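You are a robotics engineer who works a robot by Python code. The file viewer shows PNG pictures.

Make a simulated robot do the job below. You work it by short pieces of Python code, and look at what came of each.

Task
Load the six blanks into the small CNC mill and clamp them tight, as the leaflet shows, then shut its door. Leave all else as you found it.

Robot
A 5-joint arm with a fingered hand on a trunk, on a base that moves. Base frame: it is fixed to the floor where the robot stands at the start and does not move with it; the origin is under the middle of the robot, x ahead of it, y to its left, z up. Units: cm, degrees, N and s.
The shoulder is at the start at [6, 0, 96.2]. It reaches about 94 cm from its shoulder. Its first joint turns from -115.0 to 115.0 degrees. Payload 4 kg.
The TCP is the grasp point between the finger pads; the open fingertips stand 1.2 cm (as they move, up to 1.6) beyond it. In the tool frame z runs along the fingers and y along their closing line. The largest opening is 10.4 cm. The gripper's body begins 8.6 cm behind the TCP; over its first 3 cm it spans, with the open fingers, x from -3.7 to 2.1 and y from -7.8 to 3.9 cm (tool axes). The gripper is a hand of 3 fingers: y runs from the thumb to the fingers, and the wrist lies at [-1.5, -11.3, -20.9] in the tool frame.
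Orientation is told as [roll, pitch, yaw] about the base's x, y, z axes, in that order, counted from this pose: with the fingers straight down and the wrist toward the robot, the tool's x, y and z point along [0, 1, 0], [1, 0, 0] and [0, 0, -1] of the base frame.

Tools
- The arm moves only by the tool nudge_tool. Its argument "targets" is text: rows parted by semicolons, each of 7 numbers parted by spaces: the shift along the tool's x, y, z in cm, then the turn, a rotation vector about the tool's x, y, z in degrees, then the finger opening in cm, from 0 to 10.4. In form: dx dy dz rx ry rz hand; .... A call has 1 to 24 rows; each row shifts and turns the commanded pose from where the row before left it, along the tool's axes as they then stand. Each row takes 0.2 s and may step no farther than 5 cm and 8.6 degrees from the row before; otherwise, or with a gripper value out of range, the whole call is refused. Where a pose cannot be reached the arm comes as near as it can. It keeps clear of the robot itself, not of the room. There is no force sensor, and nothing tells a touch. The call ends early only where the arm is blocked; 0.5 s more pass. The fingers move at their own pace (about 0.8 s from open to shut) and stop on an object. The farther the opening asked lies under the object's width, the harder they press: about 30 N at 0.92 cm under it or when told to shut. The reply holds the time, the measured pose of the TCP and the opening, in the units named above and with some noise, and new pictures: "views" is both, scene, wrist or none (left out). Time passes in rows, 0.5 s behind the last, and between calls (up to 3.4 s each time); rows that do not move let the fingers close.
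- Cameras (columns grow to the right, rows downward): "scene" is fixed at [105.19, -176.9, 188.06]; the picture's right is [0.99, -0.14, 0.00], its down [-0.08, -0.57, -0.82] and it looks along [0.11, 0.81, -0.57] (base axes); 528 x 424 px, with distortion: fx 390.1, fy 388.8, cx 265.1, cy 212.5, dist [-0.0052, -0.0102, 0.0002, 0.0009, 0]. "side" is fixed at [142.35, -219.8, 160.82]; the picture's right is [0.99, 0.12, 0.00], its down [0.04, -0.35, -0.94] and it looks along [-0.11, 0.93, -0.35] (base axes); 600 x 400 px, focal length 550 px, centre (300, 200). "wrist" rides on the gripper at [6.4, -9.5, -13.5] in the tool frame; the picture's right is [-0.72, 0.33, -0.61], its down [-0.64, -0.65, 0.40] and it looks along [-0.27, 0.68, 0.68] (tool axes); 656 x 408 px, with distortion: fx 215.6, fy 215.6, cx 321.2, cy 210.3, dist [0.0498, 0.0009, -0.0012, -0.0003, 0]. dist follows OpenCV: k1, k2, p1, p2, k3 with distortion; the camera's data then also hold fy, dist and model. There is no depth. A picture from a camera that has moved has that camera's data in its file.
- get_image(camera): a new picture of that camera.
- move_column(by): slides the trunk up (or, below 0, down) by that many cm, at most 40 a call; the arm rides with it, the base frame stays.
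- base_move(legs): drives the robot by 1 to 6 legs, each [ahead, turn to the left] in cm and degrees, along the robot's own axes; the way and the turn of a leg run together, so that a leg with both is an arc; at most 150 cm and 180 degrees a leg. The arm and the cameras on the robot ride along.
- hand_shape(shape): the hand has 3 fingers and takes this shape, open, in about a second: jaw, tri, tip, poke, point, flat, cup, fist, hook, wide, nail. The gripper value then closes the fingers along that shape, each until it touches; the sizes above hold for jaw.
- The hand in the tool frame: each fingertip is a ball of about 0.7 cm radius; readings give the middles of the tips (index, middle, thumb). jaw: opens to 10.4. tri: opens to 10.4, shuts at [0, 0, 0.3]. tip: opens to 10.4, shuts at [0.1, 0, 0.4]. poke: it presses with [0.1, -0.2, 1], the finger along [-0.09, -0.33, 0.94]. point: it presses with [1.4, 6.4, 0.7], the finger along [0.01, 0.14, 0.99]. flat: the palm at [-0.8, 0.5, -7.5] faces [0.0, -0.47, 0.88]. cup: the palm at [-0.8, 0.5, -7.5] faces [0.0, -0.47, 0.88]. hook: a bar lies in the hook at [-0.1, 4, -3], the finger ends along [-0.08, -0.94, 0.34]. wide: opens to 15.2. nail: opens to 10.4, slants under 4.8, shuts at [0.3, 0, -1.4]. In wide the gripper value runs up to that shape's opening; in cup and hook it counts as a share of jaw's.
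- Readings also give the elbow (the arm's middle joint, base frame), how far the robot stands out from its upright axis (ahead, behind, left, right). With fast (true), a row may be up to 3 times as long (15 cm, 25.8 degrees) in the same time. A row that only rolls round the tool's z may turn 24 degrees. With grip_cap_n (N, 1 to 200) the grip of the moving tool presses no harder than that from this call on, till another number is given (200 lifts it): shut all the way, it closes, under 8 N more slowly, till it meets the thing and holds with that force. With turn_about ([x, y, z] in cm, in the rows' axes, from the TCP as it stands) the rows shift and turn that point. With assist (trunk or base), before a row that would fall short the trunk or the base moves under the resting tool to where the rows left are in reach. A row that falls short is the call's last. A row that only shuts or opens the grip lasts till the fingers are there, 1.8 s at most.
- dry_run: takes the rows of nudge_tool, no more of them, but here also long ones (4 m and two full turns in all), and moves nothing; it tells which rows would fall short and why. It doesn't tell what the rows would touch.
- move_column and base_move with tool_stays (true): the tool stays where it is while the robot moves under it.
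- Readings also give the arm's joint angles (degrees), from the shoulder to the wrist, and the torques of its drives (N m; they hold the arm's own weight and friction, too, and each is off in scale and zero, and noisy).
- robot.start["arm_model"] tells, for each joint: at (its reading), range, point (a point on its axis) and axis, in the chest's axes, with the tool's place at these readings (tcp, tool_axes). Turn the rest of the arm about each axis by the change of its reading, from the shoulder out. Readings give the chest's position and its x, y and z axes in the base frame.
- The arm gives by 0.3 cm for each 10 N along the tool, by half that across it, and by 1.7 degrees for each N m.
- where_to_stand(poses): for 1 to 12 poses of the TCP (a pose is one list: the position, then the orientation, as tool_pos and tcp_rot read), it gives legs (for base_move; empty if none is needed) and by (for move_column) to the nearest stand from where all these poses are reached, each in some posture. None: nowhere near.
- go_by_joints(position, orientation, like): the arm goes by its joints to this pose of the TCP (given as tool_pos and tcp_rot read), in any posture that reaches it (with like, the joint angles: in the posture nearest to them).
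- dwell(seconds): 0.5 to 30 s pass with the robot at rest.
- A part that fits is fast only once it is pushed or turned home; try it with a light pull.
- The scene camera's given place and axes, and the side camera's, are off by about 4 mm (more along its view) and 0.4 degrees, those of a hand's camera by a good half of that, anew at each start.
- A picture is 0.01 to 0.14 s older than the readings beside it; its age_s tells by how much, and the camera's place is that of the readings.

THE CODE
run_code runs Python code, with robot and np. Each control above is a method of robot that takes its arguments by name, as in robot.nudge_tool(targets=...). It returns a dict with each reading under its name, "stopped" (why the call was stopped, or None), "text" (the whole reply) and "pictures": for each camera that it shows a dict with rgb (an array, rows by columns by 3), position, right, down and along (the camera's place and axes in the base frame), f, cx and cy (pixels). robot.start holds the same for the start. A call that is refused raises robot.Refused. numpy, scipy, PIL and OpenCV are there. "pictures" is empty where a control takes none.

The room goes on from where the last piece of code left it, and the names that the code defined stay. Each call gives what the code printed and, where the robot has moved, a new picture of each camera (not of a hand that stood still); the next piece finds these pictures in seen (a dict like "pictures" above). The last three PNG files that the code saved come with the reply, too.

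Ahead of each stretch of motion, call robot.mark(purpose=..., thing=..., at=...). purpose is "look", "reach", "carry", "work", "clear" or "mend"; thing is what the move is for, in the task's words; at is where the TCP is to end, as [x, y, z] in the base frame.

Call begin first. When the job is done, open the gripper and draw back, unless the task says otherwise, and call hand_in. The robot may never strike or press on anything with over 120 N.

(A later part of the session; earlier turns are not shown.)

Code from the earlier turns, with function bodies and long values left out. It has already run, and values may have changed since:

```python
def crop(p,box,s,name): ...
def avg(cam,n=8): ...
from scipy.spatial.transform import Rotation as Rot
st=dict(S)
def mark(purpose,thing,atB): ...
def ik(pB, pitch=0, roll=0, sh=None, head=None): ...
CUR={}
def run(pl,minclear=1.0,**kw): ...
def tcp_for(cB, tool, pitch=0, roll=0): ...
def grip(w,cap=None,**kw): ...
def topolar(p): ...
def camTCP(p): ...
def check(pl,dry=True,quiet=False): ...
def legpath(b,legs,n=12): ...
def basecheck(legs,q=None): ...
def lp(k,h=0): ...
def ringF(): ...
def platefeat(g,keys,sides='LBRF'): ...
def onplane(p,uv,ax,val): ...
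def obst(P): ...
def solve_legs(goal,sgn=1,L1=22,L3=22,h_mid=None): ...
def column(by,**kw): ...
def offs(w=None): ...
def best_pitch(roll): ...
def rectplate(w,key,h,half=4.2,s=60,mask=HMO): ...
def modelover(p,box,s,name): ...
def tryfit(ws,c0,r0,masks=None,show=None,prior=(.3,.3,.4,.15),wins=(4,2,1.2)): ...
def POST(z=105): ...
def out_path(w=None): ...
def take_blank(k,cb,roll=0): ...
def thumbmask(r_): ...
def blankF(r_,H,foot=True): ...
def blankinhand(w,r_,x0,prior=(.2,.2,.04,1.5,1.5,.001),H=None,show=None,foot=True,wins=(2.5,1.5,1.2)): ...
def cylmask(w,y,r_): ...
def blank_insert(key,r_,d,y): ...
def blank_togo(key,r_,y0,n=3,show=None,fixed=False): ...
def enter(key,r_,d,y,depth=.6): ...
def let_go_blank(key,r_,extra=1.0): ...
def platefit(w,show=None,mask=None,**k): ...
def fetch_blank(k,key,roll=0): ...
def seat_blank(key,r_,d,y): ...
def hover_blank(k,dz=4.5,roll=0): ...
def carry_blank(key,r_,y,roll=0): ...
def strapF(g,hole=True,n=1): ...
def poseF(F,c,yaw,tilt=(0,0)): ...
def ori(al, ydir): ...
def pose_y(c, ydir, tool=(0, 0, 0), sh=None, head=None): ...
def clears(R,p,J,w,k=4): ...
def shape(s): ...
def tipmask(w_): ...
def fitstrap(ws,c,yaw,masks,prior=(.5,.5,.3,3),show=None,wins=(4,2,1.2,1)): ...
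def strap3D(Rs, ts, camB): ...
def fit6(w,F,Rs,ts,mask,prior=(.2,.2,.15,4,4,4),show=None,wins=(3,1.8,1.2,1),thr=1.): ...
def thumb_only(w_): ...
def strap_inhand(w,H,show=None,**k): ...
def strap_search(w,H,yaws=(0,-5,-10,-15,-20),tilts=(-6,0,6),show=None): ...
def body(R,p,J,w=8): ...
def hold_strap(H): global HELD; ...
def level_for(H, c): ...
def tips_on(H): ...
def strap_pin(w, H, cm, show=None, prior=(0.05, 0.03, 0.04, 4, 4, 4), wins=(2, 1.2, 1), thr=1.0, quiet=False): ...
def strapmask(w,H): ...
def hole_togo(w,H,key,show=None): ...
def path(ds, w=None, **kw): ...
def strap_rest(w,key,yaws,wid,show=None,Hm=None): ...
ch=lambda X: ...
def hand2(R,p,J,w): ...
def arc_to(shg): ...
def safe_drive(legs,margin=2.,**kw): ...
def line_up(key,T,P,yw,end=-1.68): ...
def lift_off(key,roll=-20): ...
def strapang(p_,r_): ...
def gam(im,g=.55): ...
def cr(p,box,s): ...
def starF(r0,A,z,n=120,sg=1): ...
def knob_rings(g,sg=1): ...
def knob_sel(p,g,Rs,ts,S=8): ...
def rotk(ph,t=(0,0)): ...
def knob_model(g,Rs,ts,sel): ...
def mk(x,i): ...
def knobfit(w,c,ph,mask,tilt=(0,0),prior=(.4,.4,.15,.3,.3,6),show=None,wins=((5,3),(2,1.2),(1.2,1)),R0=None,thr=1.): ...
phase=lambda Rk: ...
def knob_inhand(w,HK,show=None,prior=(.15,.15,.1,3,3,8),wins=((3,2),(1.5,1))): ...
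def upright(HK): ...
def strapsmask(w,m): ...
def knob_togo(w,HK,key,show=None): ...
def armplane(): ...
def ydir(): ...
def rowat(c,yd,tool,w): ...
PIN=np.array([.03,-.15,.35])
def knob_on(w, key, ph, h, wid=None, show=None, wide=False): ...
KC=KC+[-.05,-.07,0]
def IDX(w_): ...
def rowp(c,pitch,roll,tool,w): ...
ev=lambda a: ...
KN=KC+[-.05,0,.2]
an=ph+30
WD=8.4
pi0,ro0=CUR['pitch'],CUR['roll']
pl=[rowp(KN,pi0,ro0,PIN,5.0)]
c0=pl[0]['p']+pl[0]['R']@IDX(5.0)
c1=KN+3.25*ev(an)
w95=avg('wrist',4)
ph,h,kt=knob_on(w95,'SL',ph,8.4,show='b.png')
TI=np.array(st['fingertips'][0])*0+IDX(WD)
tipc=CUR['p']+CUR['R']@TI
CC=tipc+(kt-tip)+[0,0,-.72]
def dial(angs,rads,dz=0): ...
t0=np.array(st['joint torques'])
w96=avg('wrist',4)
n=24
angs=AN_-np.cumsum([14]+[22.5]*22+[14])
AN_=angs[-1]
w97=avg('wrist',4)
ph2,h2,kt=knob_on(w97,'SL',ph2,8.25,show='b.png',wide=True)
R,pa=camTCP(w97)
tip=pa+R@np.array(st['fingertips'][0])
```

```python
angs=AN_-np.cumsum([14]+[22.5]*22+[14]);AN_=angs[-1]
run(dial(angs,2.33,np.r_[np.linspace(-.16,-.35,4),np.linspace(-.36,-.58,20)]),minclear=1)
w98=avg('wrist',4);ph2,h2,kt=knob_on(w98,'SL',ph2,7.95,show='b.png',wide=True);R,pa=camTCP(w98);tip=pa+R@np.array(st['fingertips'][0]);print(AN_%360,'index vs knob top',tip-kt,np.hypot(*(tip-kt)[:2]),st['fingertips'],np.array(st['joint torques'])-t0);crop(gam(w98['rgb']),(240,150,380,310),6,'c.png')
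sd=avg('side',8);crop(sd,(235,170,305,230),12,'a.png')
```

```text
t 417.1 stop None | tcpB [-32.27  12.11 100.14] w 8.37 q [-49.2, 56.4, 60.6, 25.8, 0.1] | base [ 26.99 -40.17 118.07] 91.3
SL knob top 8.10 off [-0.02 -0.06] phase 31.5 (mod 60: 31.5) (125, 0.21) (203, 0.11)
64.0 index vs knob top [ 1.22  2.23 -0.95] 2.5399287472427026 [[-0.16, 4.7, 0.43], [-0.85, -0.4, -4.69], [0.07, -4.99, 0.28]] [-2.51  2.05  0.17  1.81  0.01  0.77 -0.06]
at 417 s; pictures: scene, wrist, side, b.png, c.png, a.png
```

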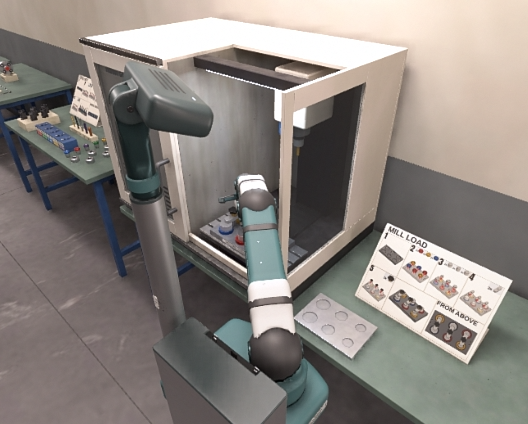

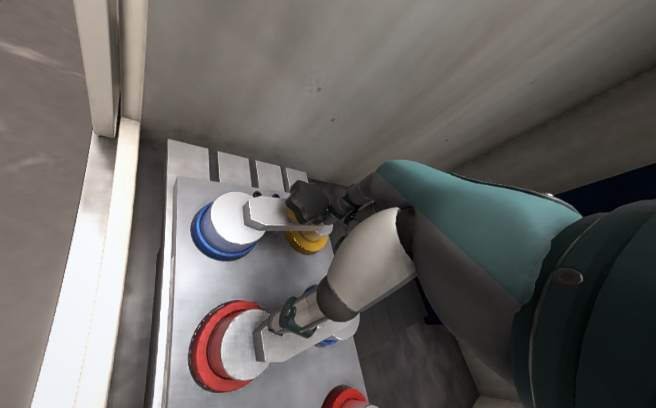

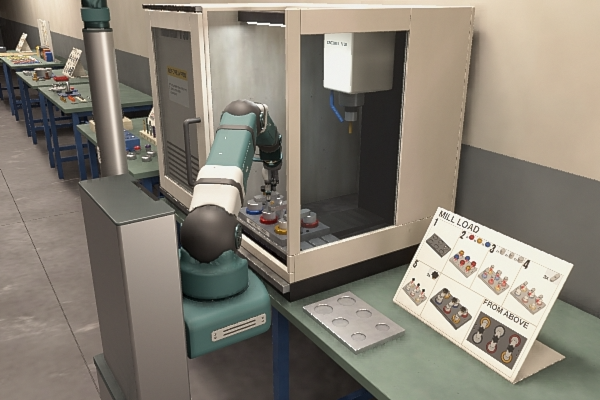

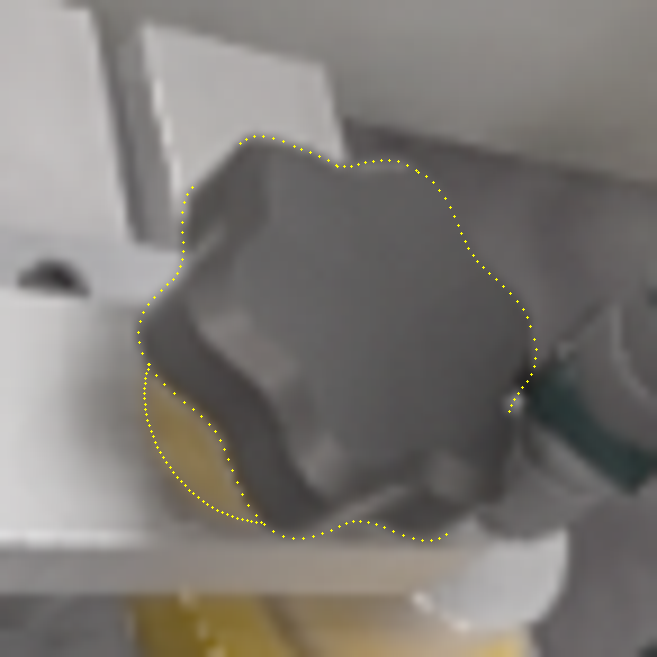

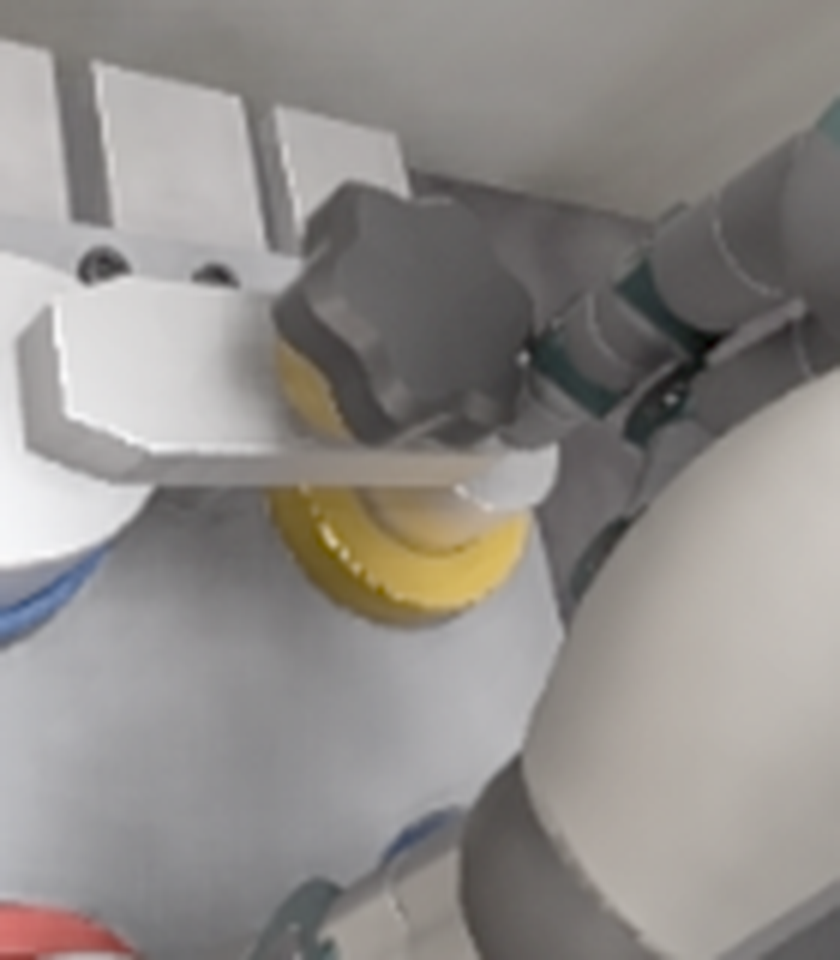

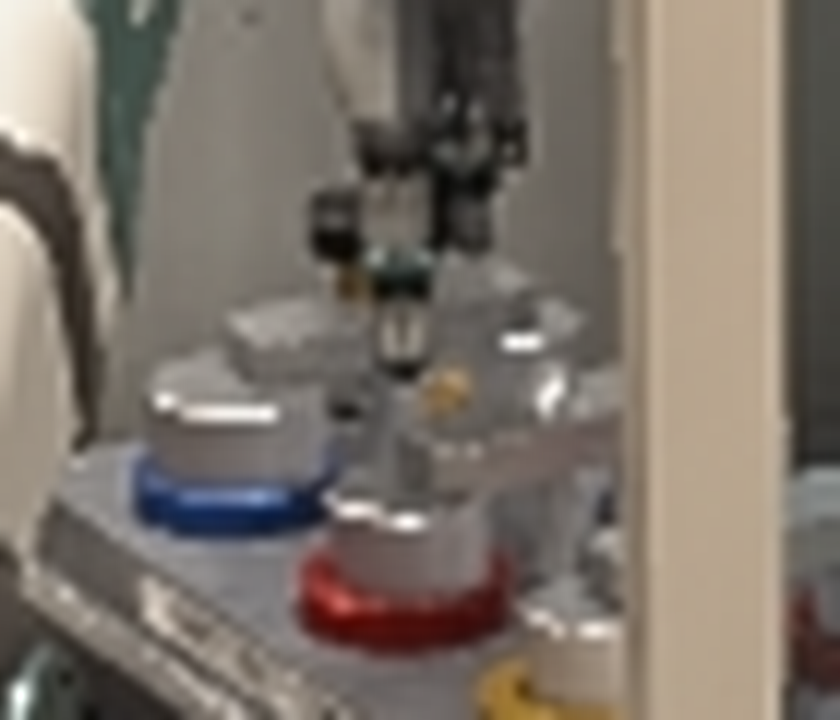

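```python
def report(key,ph,h,show='b.png'):
    w=avg('wrist',4);ph2,h2,kt=knob_on(w,key,ph,h,show=show,wide=True);R,pa=camTCP(w);tip=pa+R@np.array(st['fingertips'][0]);d=tip-kt
    print('cmd angle',AN_%360,'index at %.0f deg, r %.2f, depth %.2f'%(np.degrees(np.arctan2(d[1],d[0]))%360,np.hypot(*d[:2]),d[2]),st['fingertips'][0],'torq',(np.array(st['joint torques'])-t0)[:4]);crop(gam(w['rgb']),(240,150,380,310),6,'c.png');return ph2,h2,kt,w
angs=AN_-np.cumsum([19]+[31]*22+[19]);AN_=angs[-1]
run(dial(angs,2.35,np.r_[np.linspace(-.5,-.42,3),np.linspace(-.42,-.62,21)]),minclear=1)
ph2,h2,kt,w99=report('SL',ph2,7.9)
```

```text
t 422.5 stop None | tcpB [-32.19  12.01 100.15] w 8.55 q [-49.2, 56.2, 60.8, 26.1, 0.0] | base [ 26.99 -40.17 118.07] 91.3
SL knob top 7.88 off [-0.04 -0.05] phase 31.8 (mod 60: 31.8) (125, 0.2) (219, 0.11)
cmd angle 64.0 index at 59 deg, r 2.69, depth -0.55 [-0.25, 4.77, 0.37] torq [-2.06  1.98  0.14  2.26]
at 423 s; pictures: scene, wrist, side, b.png, c.png
```

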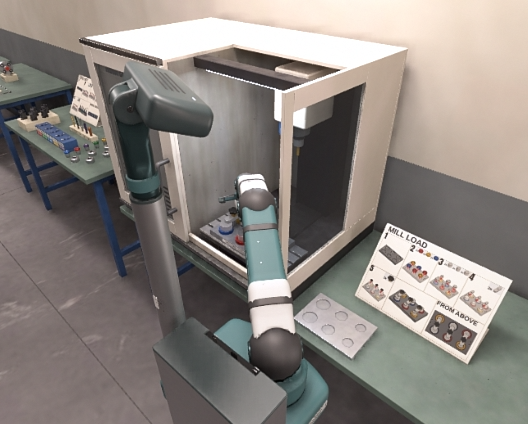

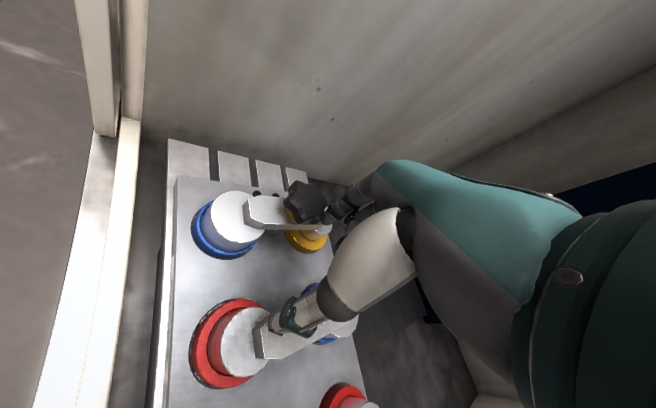

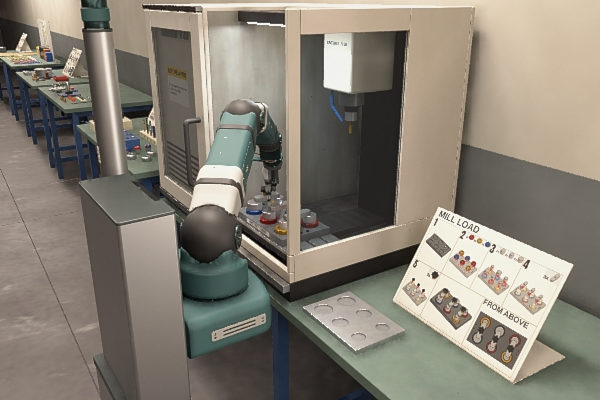

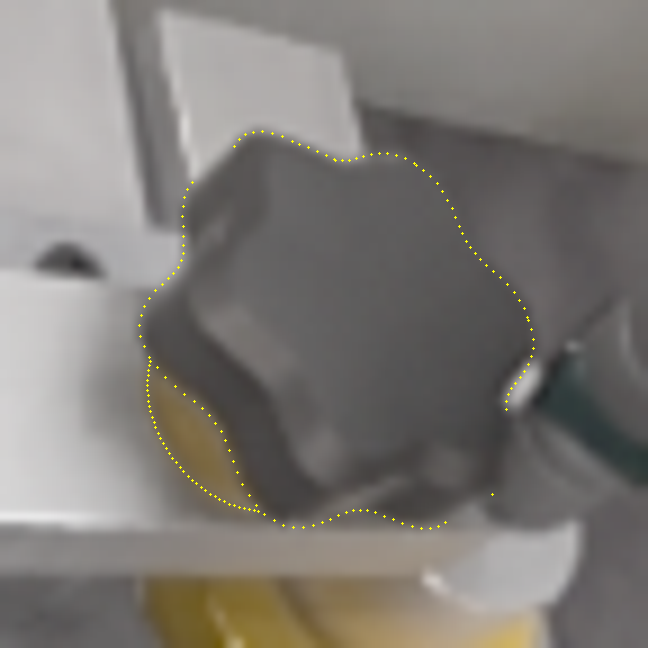

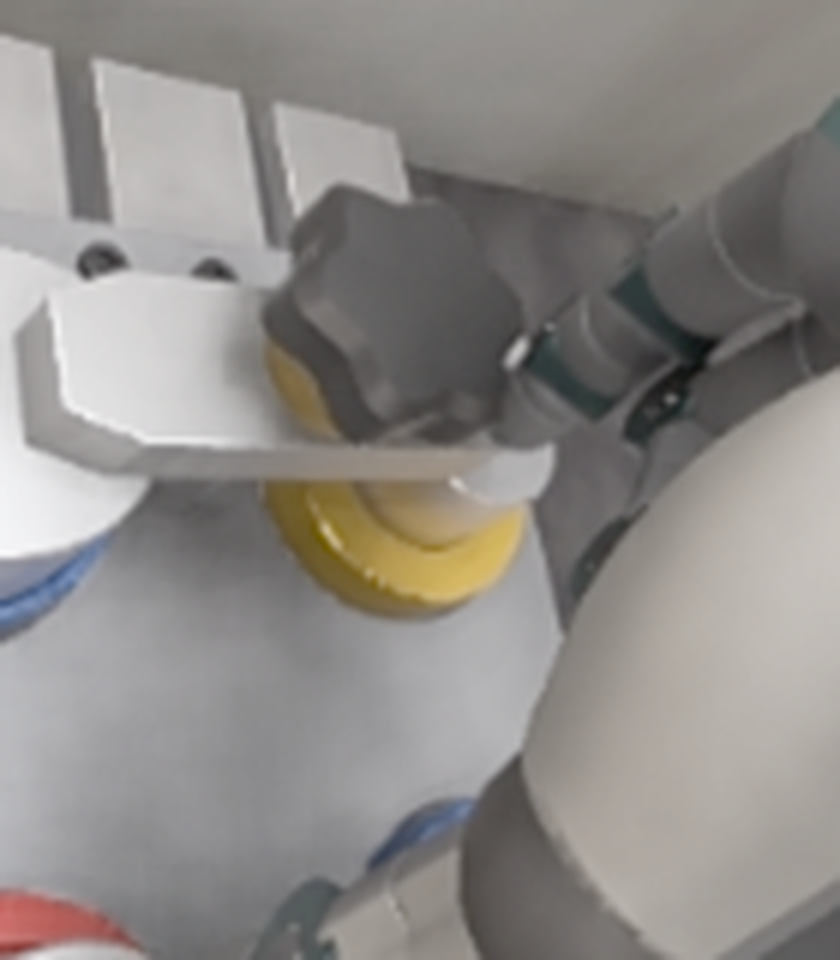

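```python
angs=AN_-np.cumsum([18]+[28.5]*12+[18]);AN_=angs[-1]
run(dial(angs,2.35,np.linspace(-.66,-.8,14)),minclear=1)
ph2,h2,kt,w100=report('SL',ph2-18,7.77)
```

```text
t 426.0 stop None | tcpB [-31.51  11.58  99.88] w 8.3 q [-49.1, 54.5, 64.3, 24.1, 0.0] | base [ 26.98 -40.18 118.07] 91.3
SL knob top 7.85 off [-0.04 -0.04] phase 13.5 (mod 60: 13.5) (128, 0.2) (207, 0.11)
cmd angle 46.0 index at 34 deg, r 2.62, depth -0.77 [-0.11, 4.47, 0.47] torq [-1.89  1.67  0.03  1.28]
at 426 s; pictures: scene, wrist, side, b.png, c.png
```

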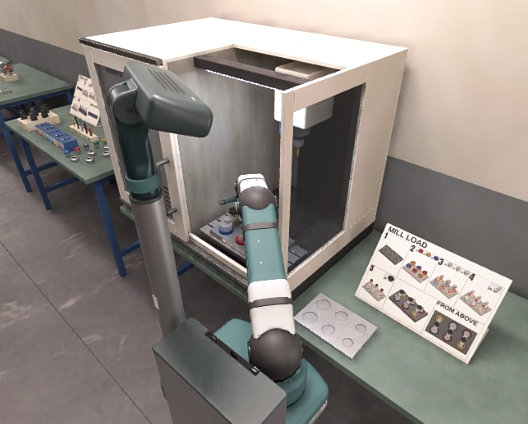

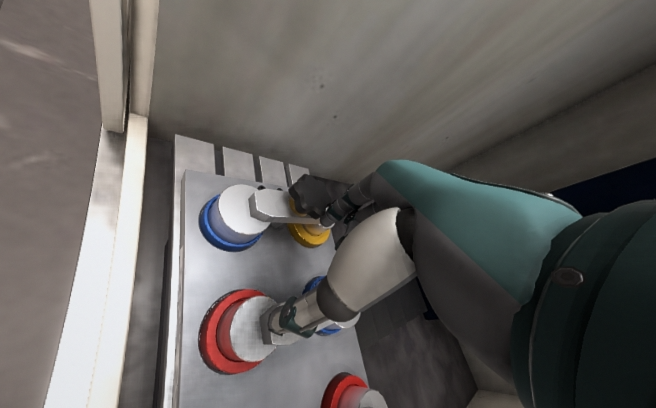

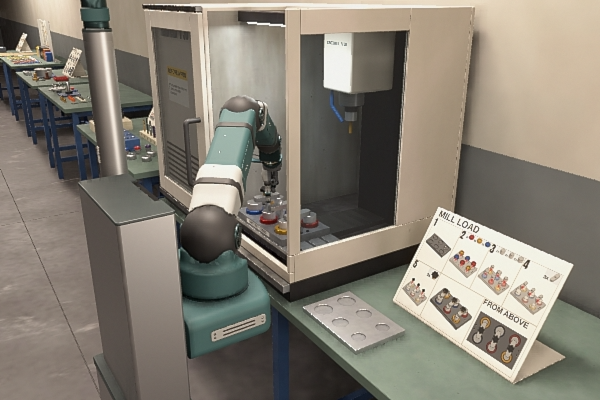

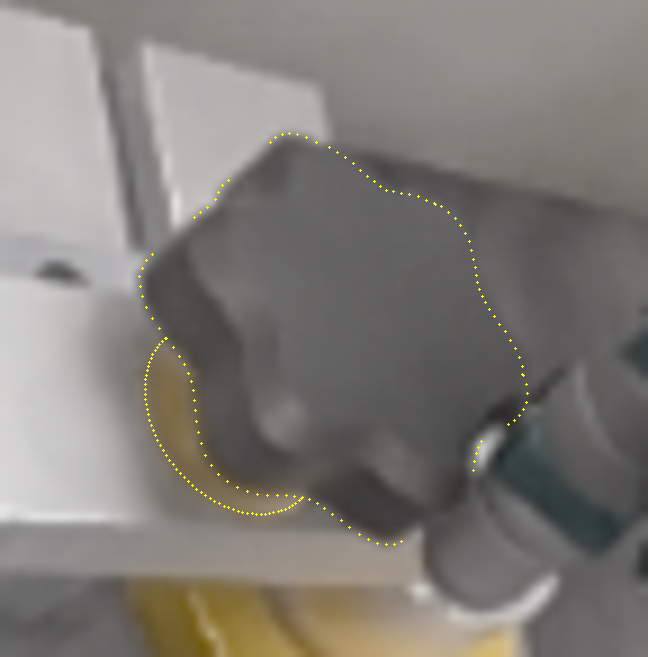

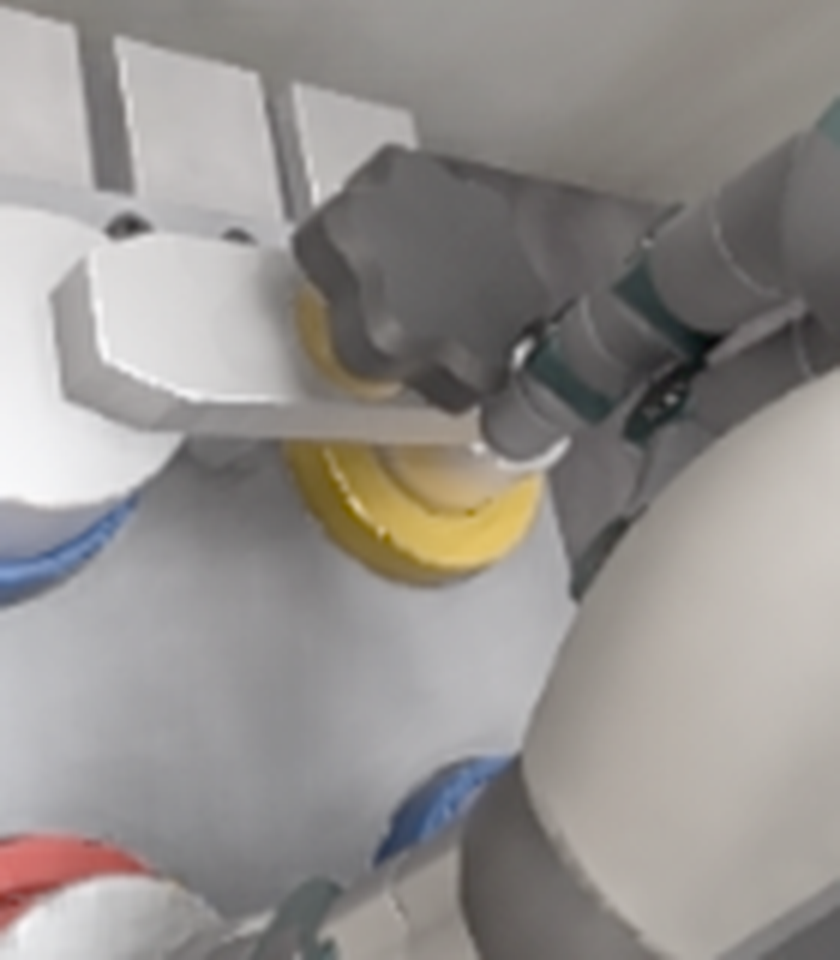

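```python
angs=AN_-np.cumsum([18]+[27]*11+[18]);AN_=angs[-1]
run(dial(angs,2.35,np.linspace(-.8,-.86,13)),minclear=1)
ph2,h2,kt,w101=report('SL',ph2+27,7.75)
```

```text
t 429.1 stop None | tcpB [-32.51  12.31  99.84] w 8.22 q [-49.2, 57.0, 59.7, 26.0, -0.1] | base [ 26.99 -40.17 118.07] 91.3
SL knob top 7.87 off [-0.03 -0.05] phase 72.6 (mod 60: 12.6) (112, 0.17) (197, 0.11)
cmd angle 73.0 index at 76 deg, r 2.63, depth -0.80 [-0.16, 5.03, 0.4] torq [-2.05  1.36  0.1   2.25]
at 429 s; pictures: scene, wrist, side, b.png, c.png
```

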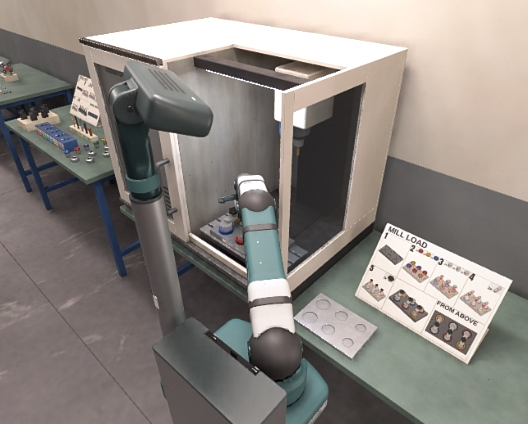

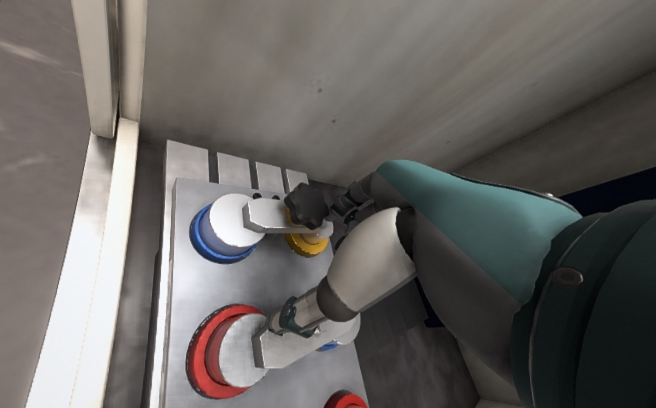

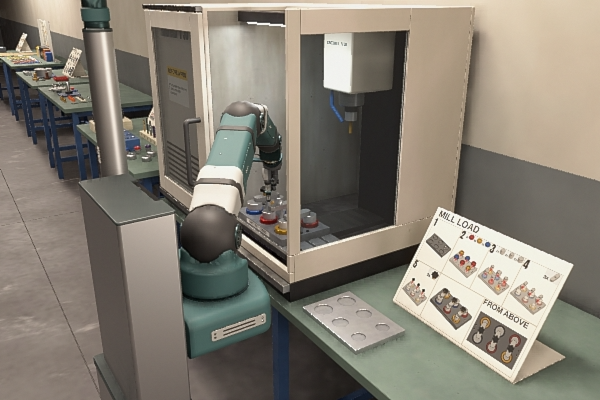

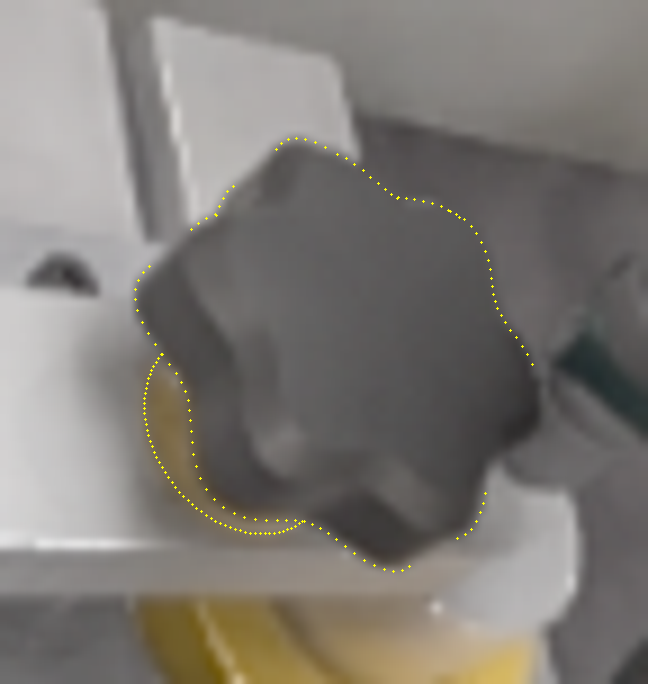

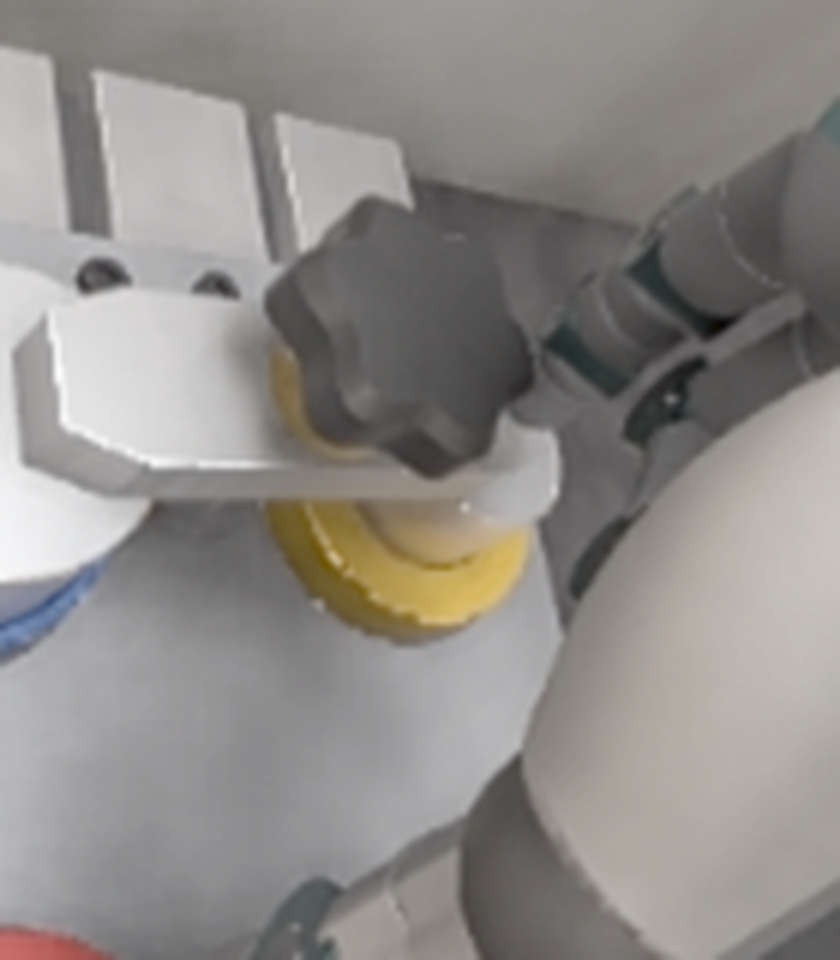

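```python
R,pa=camTCP(w101);print('kt',kt,'CC',CC)
def to_pinch(KP,psi,an0,w0,wn=5.2,n=7):
    # from the dialling pose round to the pinch about KP with the closing line turned psi to the left
    al=armplane();yd=al+psi;pe=pose_y(KP,yd,PIN);pl=[rowp(KP+3.15*ev(an0),0,0,IDX(w0),w0)];da=(yd-an0+180)%360-180
    for f in np.linspace(0,1,n+1)[1:-1]:
        s=f*f*(3-2*f)*.5+f*.5;w_=w0+(wn-w0)*s;pl.append(rowp(KP+3.4*ev(an0+da*s),pe[1]*s*s,pe[2]*s,IDX(w_),w_))
    pl.append(rowat(KP,yd,PIN,wn));return pl
PIN=np.array([.03,-.08,.35]);KP=np.r_[CC[:2],CC[2]-.72];pl=to_pinch(KP,24,AN_%360,WD);print(check(pl))
mark('work','star knob',pl[-1]['p']);run(pl,minclear=1)
w102=avg('wrist',4);ph,h,kt=knob_on(w102,'SL',12.6,7.85,show='b.png');R,pa=camTCP(w102);err=pa+R@PIN-(kt-[0,0,.7]);print('pinch error',err,st['joint torques'])
```

```text
kt [-36.91  13.2  100.38] CC [-37.13  12.95 100.1 ]
8 rows; q [-52.  58.  42.  27. -27.] [-49.  66.  58.  33.   0.] ok clear 3.5 ('right wall', 'fore', 1) every row is in reach
(True, np.float64(3.461826905720769))
t 431.2 stop None | tcpB [-37.1   13.07  99.97] w 5.04 q [-52.2, 65.7, 43.7, 30.4, -26.8] | base [ 26.98 -40.18 118.07] 91.4
SL knob top 7.85 off [-0.03 -0.05] phase 12.5 (mod 60: 12.5) (106, 0.19) (174, 0.18)
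pinch error [-0.04 -0.11 -0.01] [-0.13, -29.68, -0.8, -7.79, 0.06, -0.66, 0.15]
at 431 s; pictures: scene, wrist, side, b.png
```

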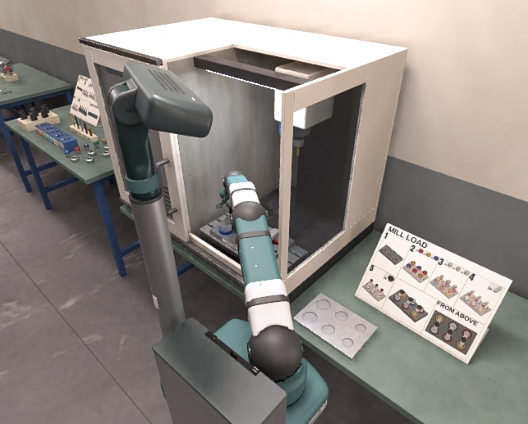

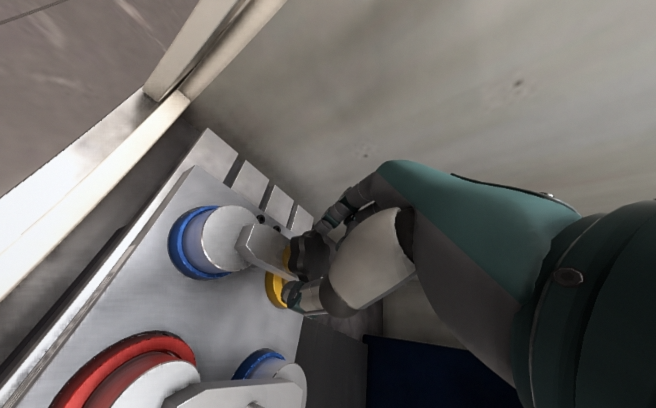

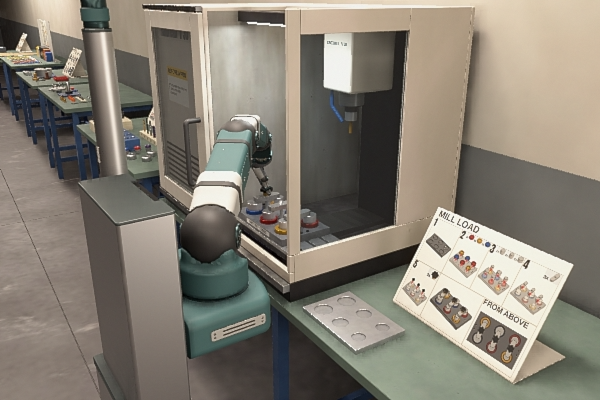

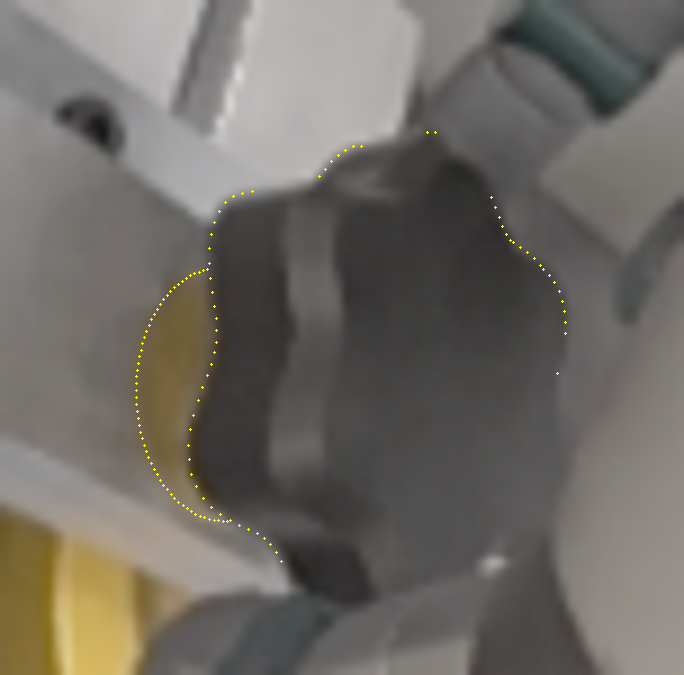

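```python
KP=KP-np.r_[err[:2],0]*.7
grip(2.2,30);tq0=np.array(st['joint torques']);print(tq0)
y1=ydir();run([rowat(KP,y1-a,PIN,CUR['w']) for a in (3,8,14,20,26,32,38,43,46)],minclear=1)
print(np.array(st['joint torques']),st['fingertips']);w103=avg('wrist',4);ph2,h,kt=knob_on(w103,'SL',ph-15,7.85,show='b.png',wide=True);crop(gam(w103['rgb']),(240,190,380,320),7,'c.png')
```

```text
t 432.3 stop None | tcpB [-37.1   13.08  99.94] w 3.03 q [-52.2, 65.7, 43.7, 30.4, -26.7] | base [ 26.98 -40.18 118.07] 91.4
tips [[0.08, 2.35, 0.43], [-0.96, -0.33, -5.23], [-0.02, -2.54, 0.38]]
[ -0.8  -29.31  -0.9   -7.67   0.06  -0.32   0.1 ]
t 434.6 stop None | tcpB [-37.06  13.12  99.97] w 2.86 q [-49.8, 62.9, 50.9, 25.5, 27.9] | base [ 26.98 -40.18 118.07] 91.4
[ -0.57 -28.05  -0.75  -7.48   0.06  -0.48   0.33] [[-0.14, 2.17, 0.41], [-0.94, -0.21, -5.84], [-0.07, -2.67, 0.28]]
SL knob top 7.86 off [-0.02 -0.02] phase -28.3 (mod 60: 31.7) (50, 0.1) (130, 0.19)
at 435 s; pictures: scene, wrist, side, b.png, c.png
```

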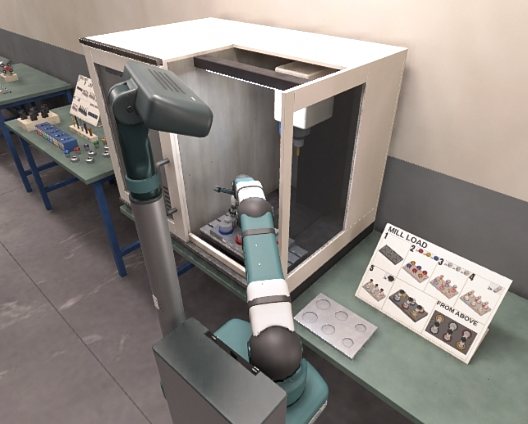

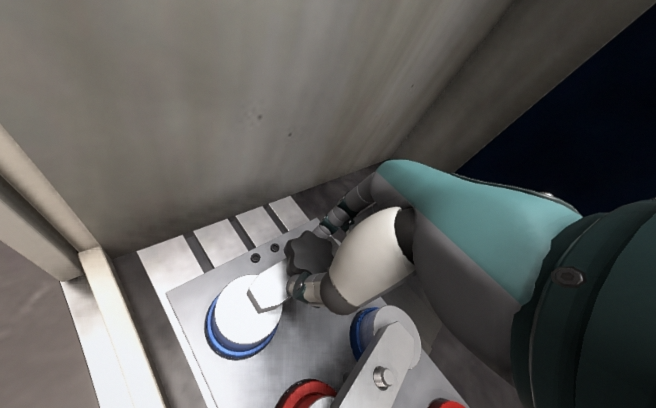

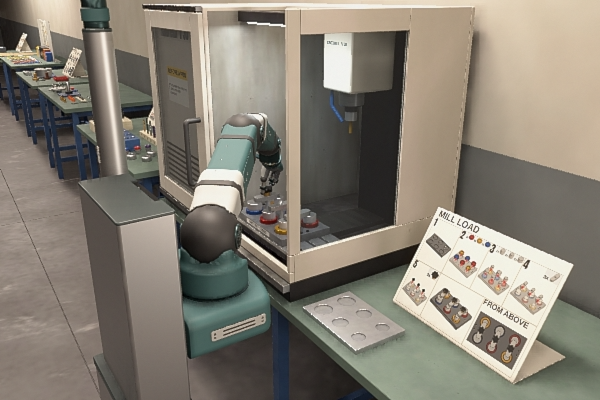

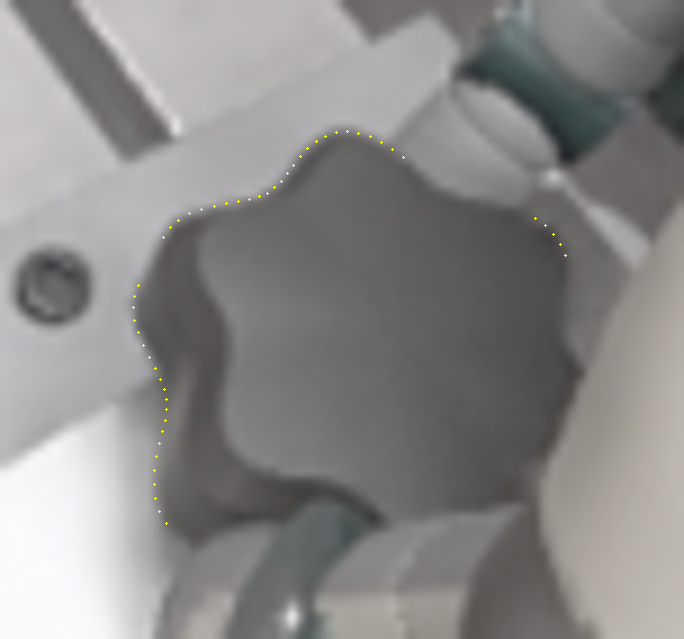

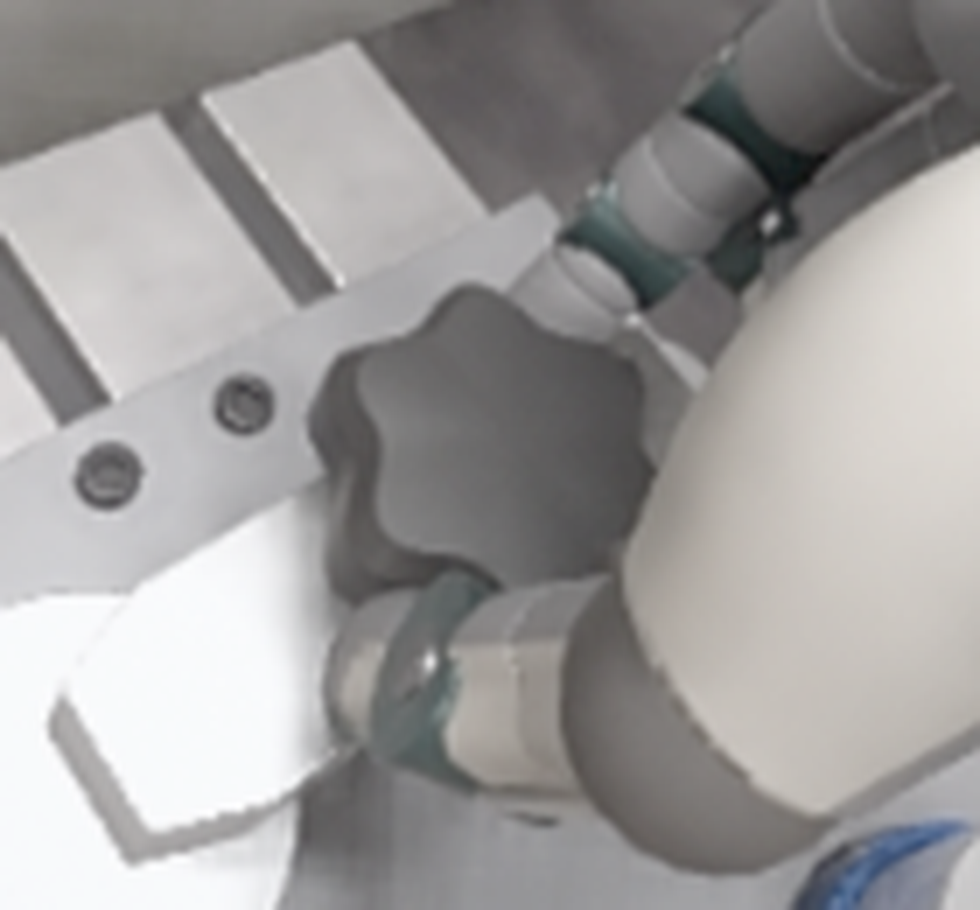

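```python
def arc_rows(KP,y0,y1,w,step=6.2):
    # rows from heading y0 to y1 with each row's turn under the limit
    ys=np.linspace(y0,y1,61);Rs=Rot.from_matrix([rowat(KP,y,PIN,w)['R'] for y in ys[::5]]);s=np.r_[0,np.cumsum(np.degrees((Rs[:-1].inv()*Rs[1:]).magnitude()))]
    n=int(np.ceil(s[-1]/8.1+.5));wt=np.ones(n);wt[0]=wt[-1]=.75;return [rowat(KP,y,PIN,w) for y in np.interp(np.cumsum(wt)/wt.sum()*s[-1],s,ys[::5])]
AL=topolar(KP)[0];print(AL,ydir())
run(arc_rows(KP,ydir(),AL-36,CUR['w']),minclear=1);print(st['joint torques'])
ph2,h,kt=knob_on(avg('wrist',3),'SL',ph2-12,7.85)
def stroke(key,KP,ph,back=32,fwd=-34,wo=4.9):
    y=ydir();r0=rowat(KP,y,PIN,wo);run([r0]+arc_rows(KP,y,AL+back,wo),minclear=1);tq=st['joint torques'][6]
    pa_,h,_=knob_on(avg('wrist',3),key,ph,7.85);grip(2.2,30)
    run(arc_rows(KP,AL+back,AL+fwd,2.2),minclear=1);print('wrist torque',tq,'->',st['joint torques'],st['fingertips'])
    w=avg('wrist',4);p2_,h,kt=knob_on(w,key,pa_-40,7.85,show='b.png',wide=True);print('turned (mod 60)',(pa_-p2_)%60);crop(gam(w['rgb']),(200,190,400,380),5,'c.png');return p2_,w
ph3,w104=stroke('SL',KP,ph2)
```

```text
143.45818573515413 118.8734921717123
t 435.7 stop None | tcpB [-36.99  13.17  99.81] w 3.0 q [-49.3, 59.0, 62.1, 12.7, 43.0] | base [ 26.98 -40.18 118.07] 91.4
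[0.12, -27.9, -0.73, -6.6, 0.06, -0.49, 0.29]
SL knob top 7.86 off [-0.03 -0.02] phase -39.1 (mod 60: 20.9) (49, 0.1) (86, 0.12)
t 439.4 stop None | tcpB [-37.18  12.93  99.76] w 5.0 q [-52.9, 61.9, 53.1, 20.3, -40.4] | base [ 26.98 -40.18 118.07] 91.4
SL knob top 7.83 off [ 0.01 -0.05] phase -40.4 (mod 60: 19.6) (101, 0.22) (158, 0.11)
t 440.5 stop None | tcpB [-37.17  12.97  99.74] w 3.06 q [-52.8, 62.0, 52.9, 20.4, -40.3] | base [ 26.98 -40.18 118.08] 91.4
tips [[0.01, 2.36, 0.39], [-0.84, -0.43, -5.24], [0.0, -2.43, 0.23]]
t 443.4 stop None | tcpB [-37.1   12.94  99.73] w 2.89 q [-49.6, 59.8, 59.7, 15.4, 40.3] | base [ 26.98 -40.18 118.08] 91.4
wrist torque 0.16 -> [-2.79, -28.19, -0.74, -7.2, 0.05, -0.76, 0.7] [[-0.06, 2.35, 0.4], [-0.87, -0.18, -5.89], [-0.29, -2.53, 0.17]]
SL knob top 7.92 off [ 0.04 -0.01] phase -85.1 (mod 60: 34.9) (50, 0.09) (93, 0.18)
turned (mod 60) 44.713165333676415
at 443 s; pictures: scene, wrist, side, b.png, c.png
```

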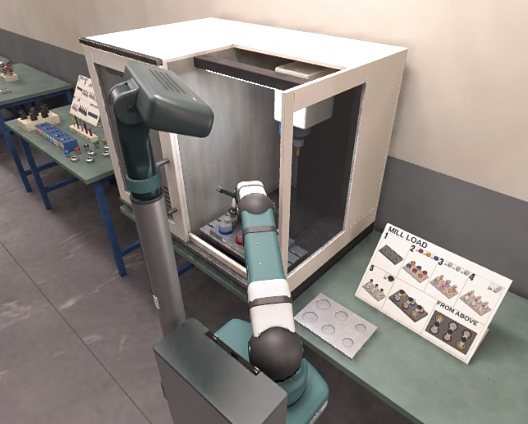

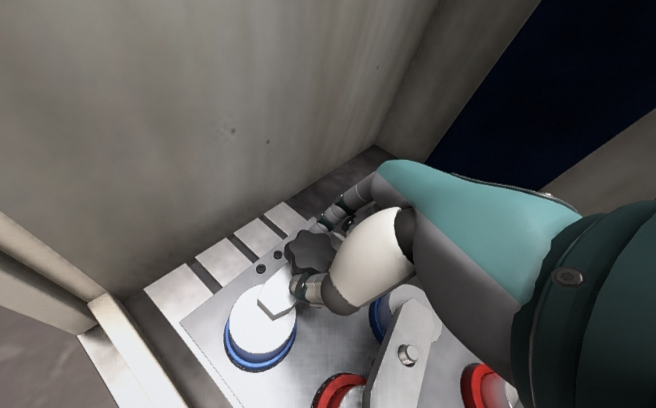

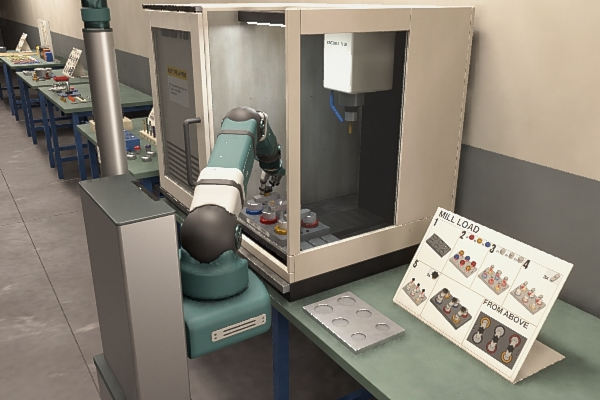

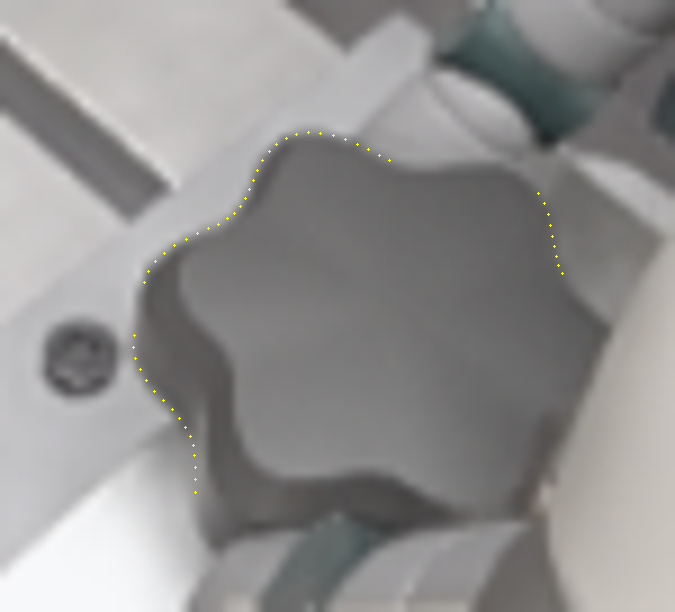

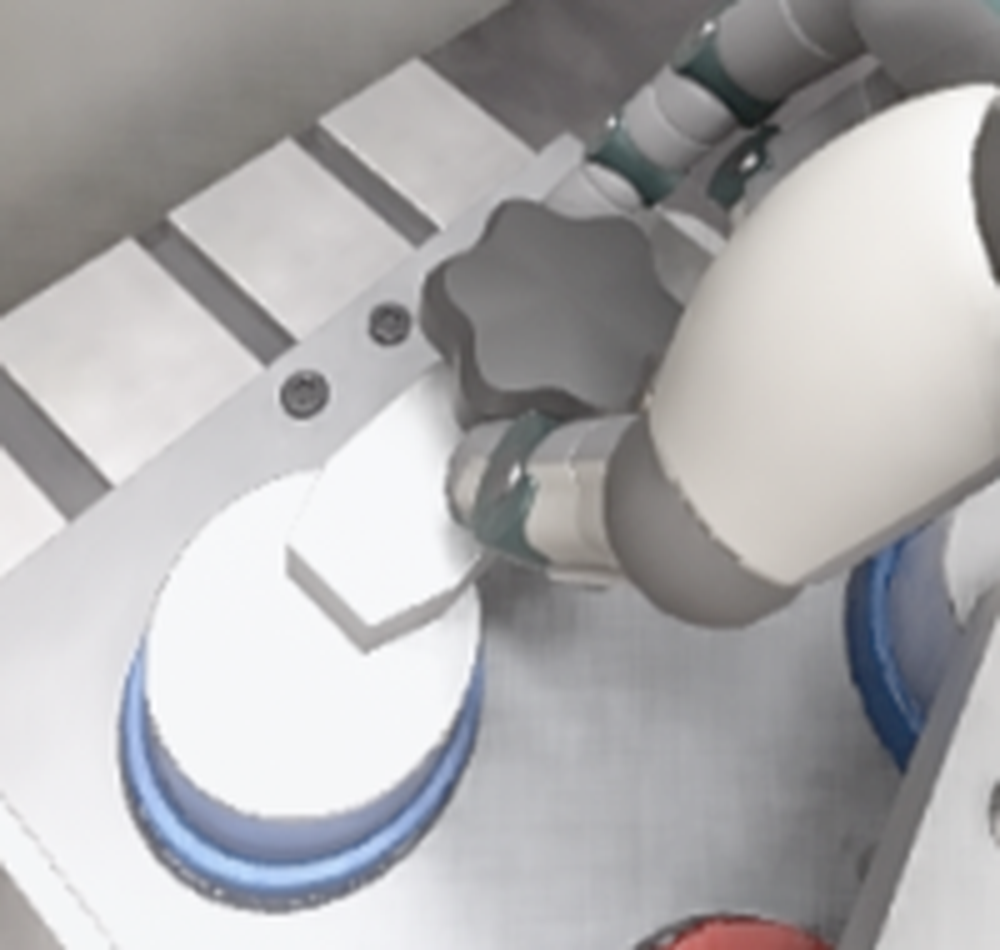

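```python
KP=KP+[.05,.05,.05]
ph4,w105=stroke('SL',KP,ph3,back=14,fwd=-22)
```

```text
t 446.0 stop None | tcpB [-37.23  13.23  99.85] w 4.97 q [-51.7, 67.9, 38.8, 34.9, -18.1] | base [ 26.98 -40.18 118.08] 91.4
SL knob top 7.81 off [-0.01 -0.06] phase -89.2 (mod 60: 30.8) (97, 0.21) (182, 0.21)
t 447.1 stop None | tcpB [-37.05  13.29  99.84] w 3.18 q [-51.5, 67.8, 39.0, 34.6, -17.9] | base [ 26.98 -40.18 118.07] 91.4
tips [[0.25, 2.39, 0.41], [-0.92, -0.31, -5.31], [-0.03, -2.59, 0.27]]
t 449.0 stop None | tcpB [-36.79  13.4   99.77] w 2.87 q [-49.8, 63.8, 48.4, 28.1, 24.5] | base [ 26.98 -40.17 117.92] 91.3
wrist torque 0.06 -> [-9.74, -30.78, -0.74, -8.91, 0.06, -1.54, 0.95] [[0.2, 2.25, 0.45], [-0.96, -0.2, -5.83], [-1.0, -2.22, 0.17]]
SL knob top 7.88 off [ 0.01 -0.02] phase -150.0 (mod 60: 30.0) (61, 0.1) (126, 0.2)
turned (mod 60) 0.754375262692264
at 449 s; pictures: scene, wrist, side, b.png, c.png
```

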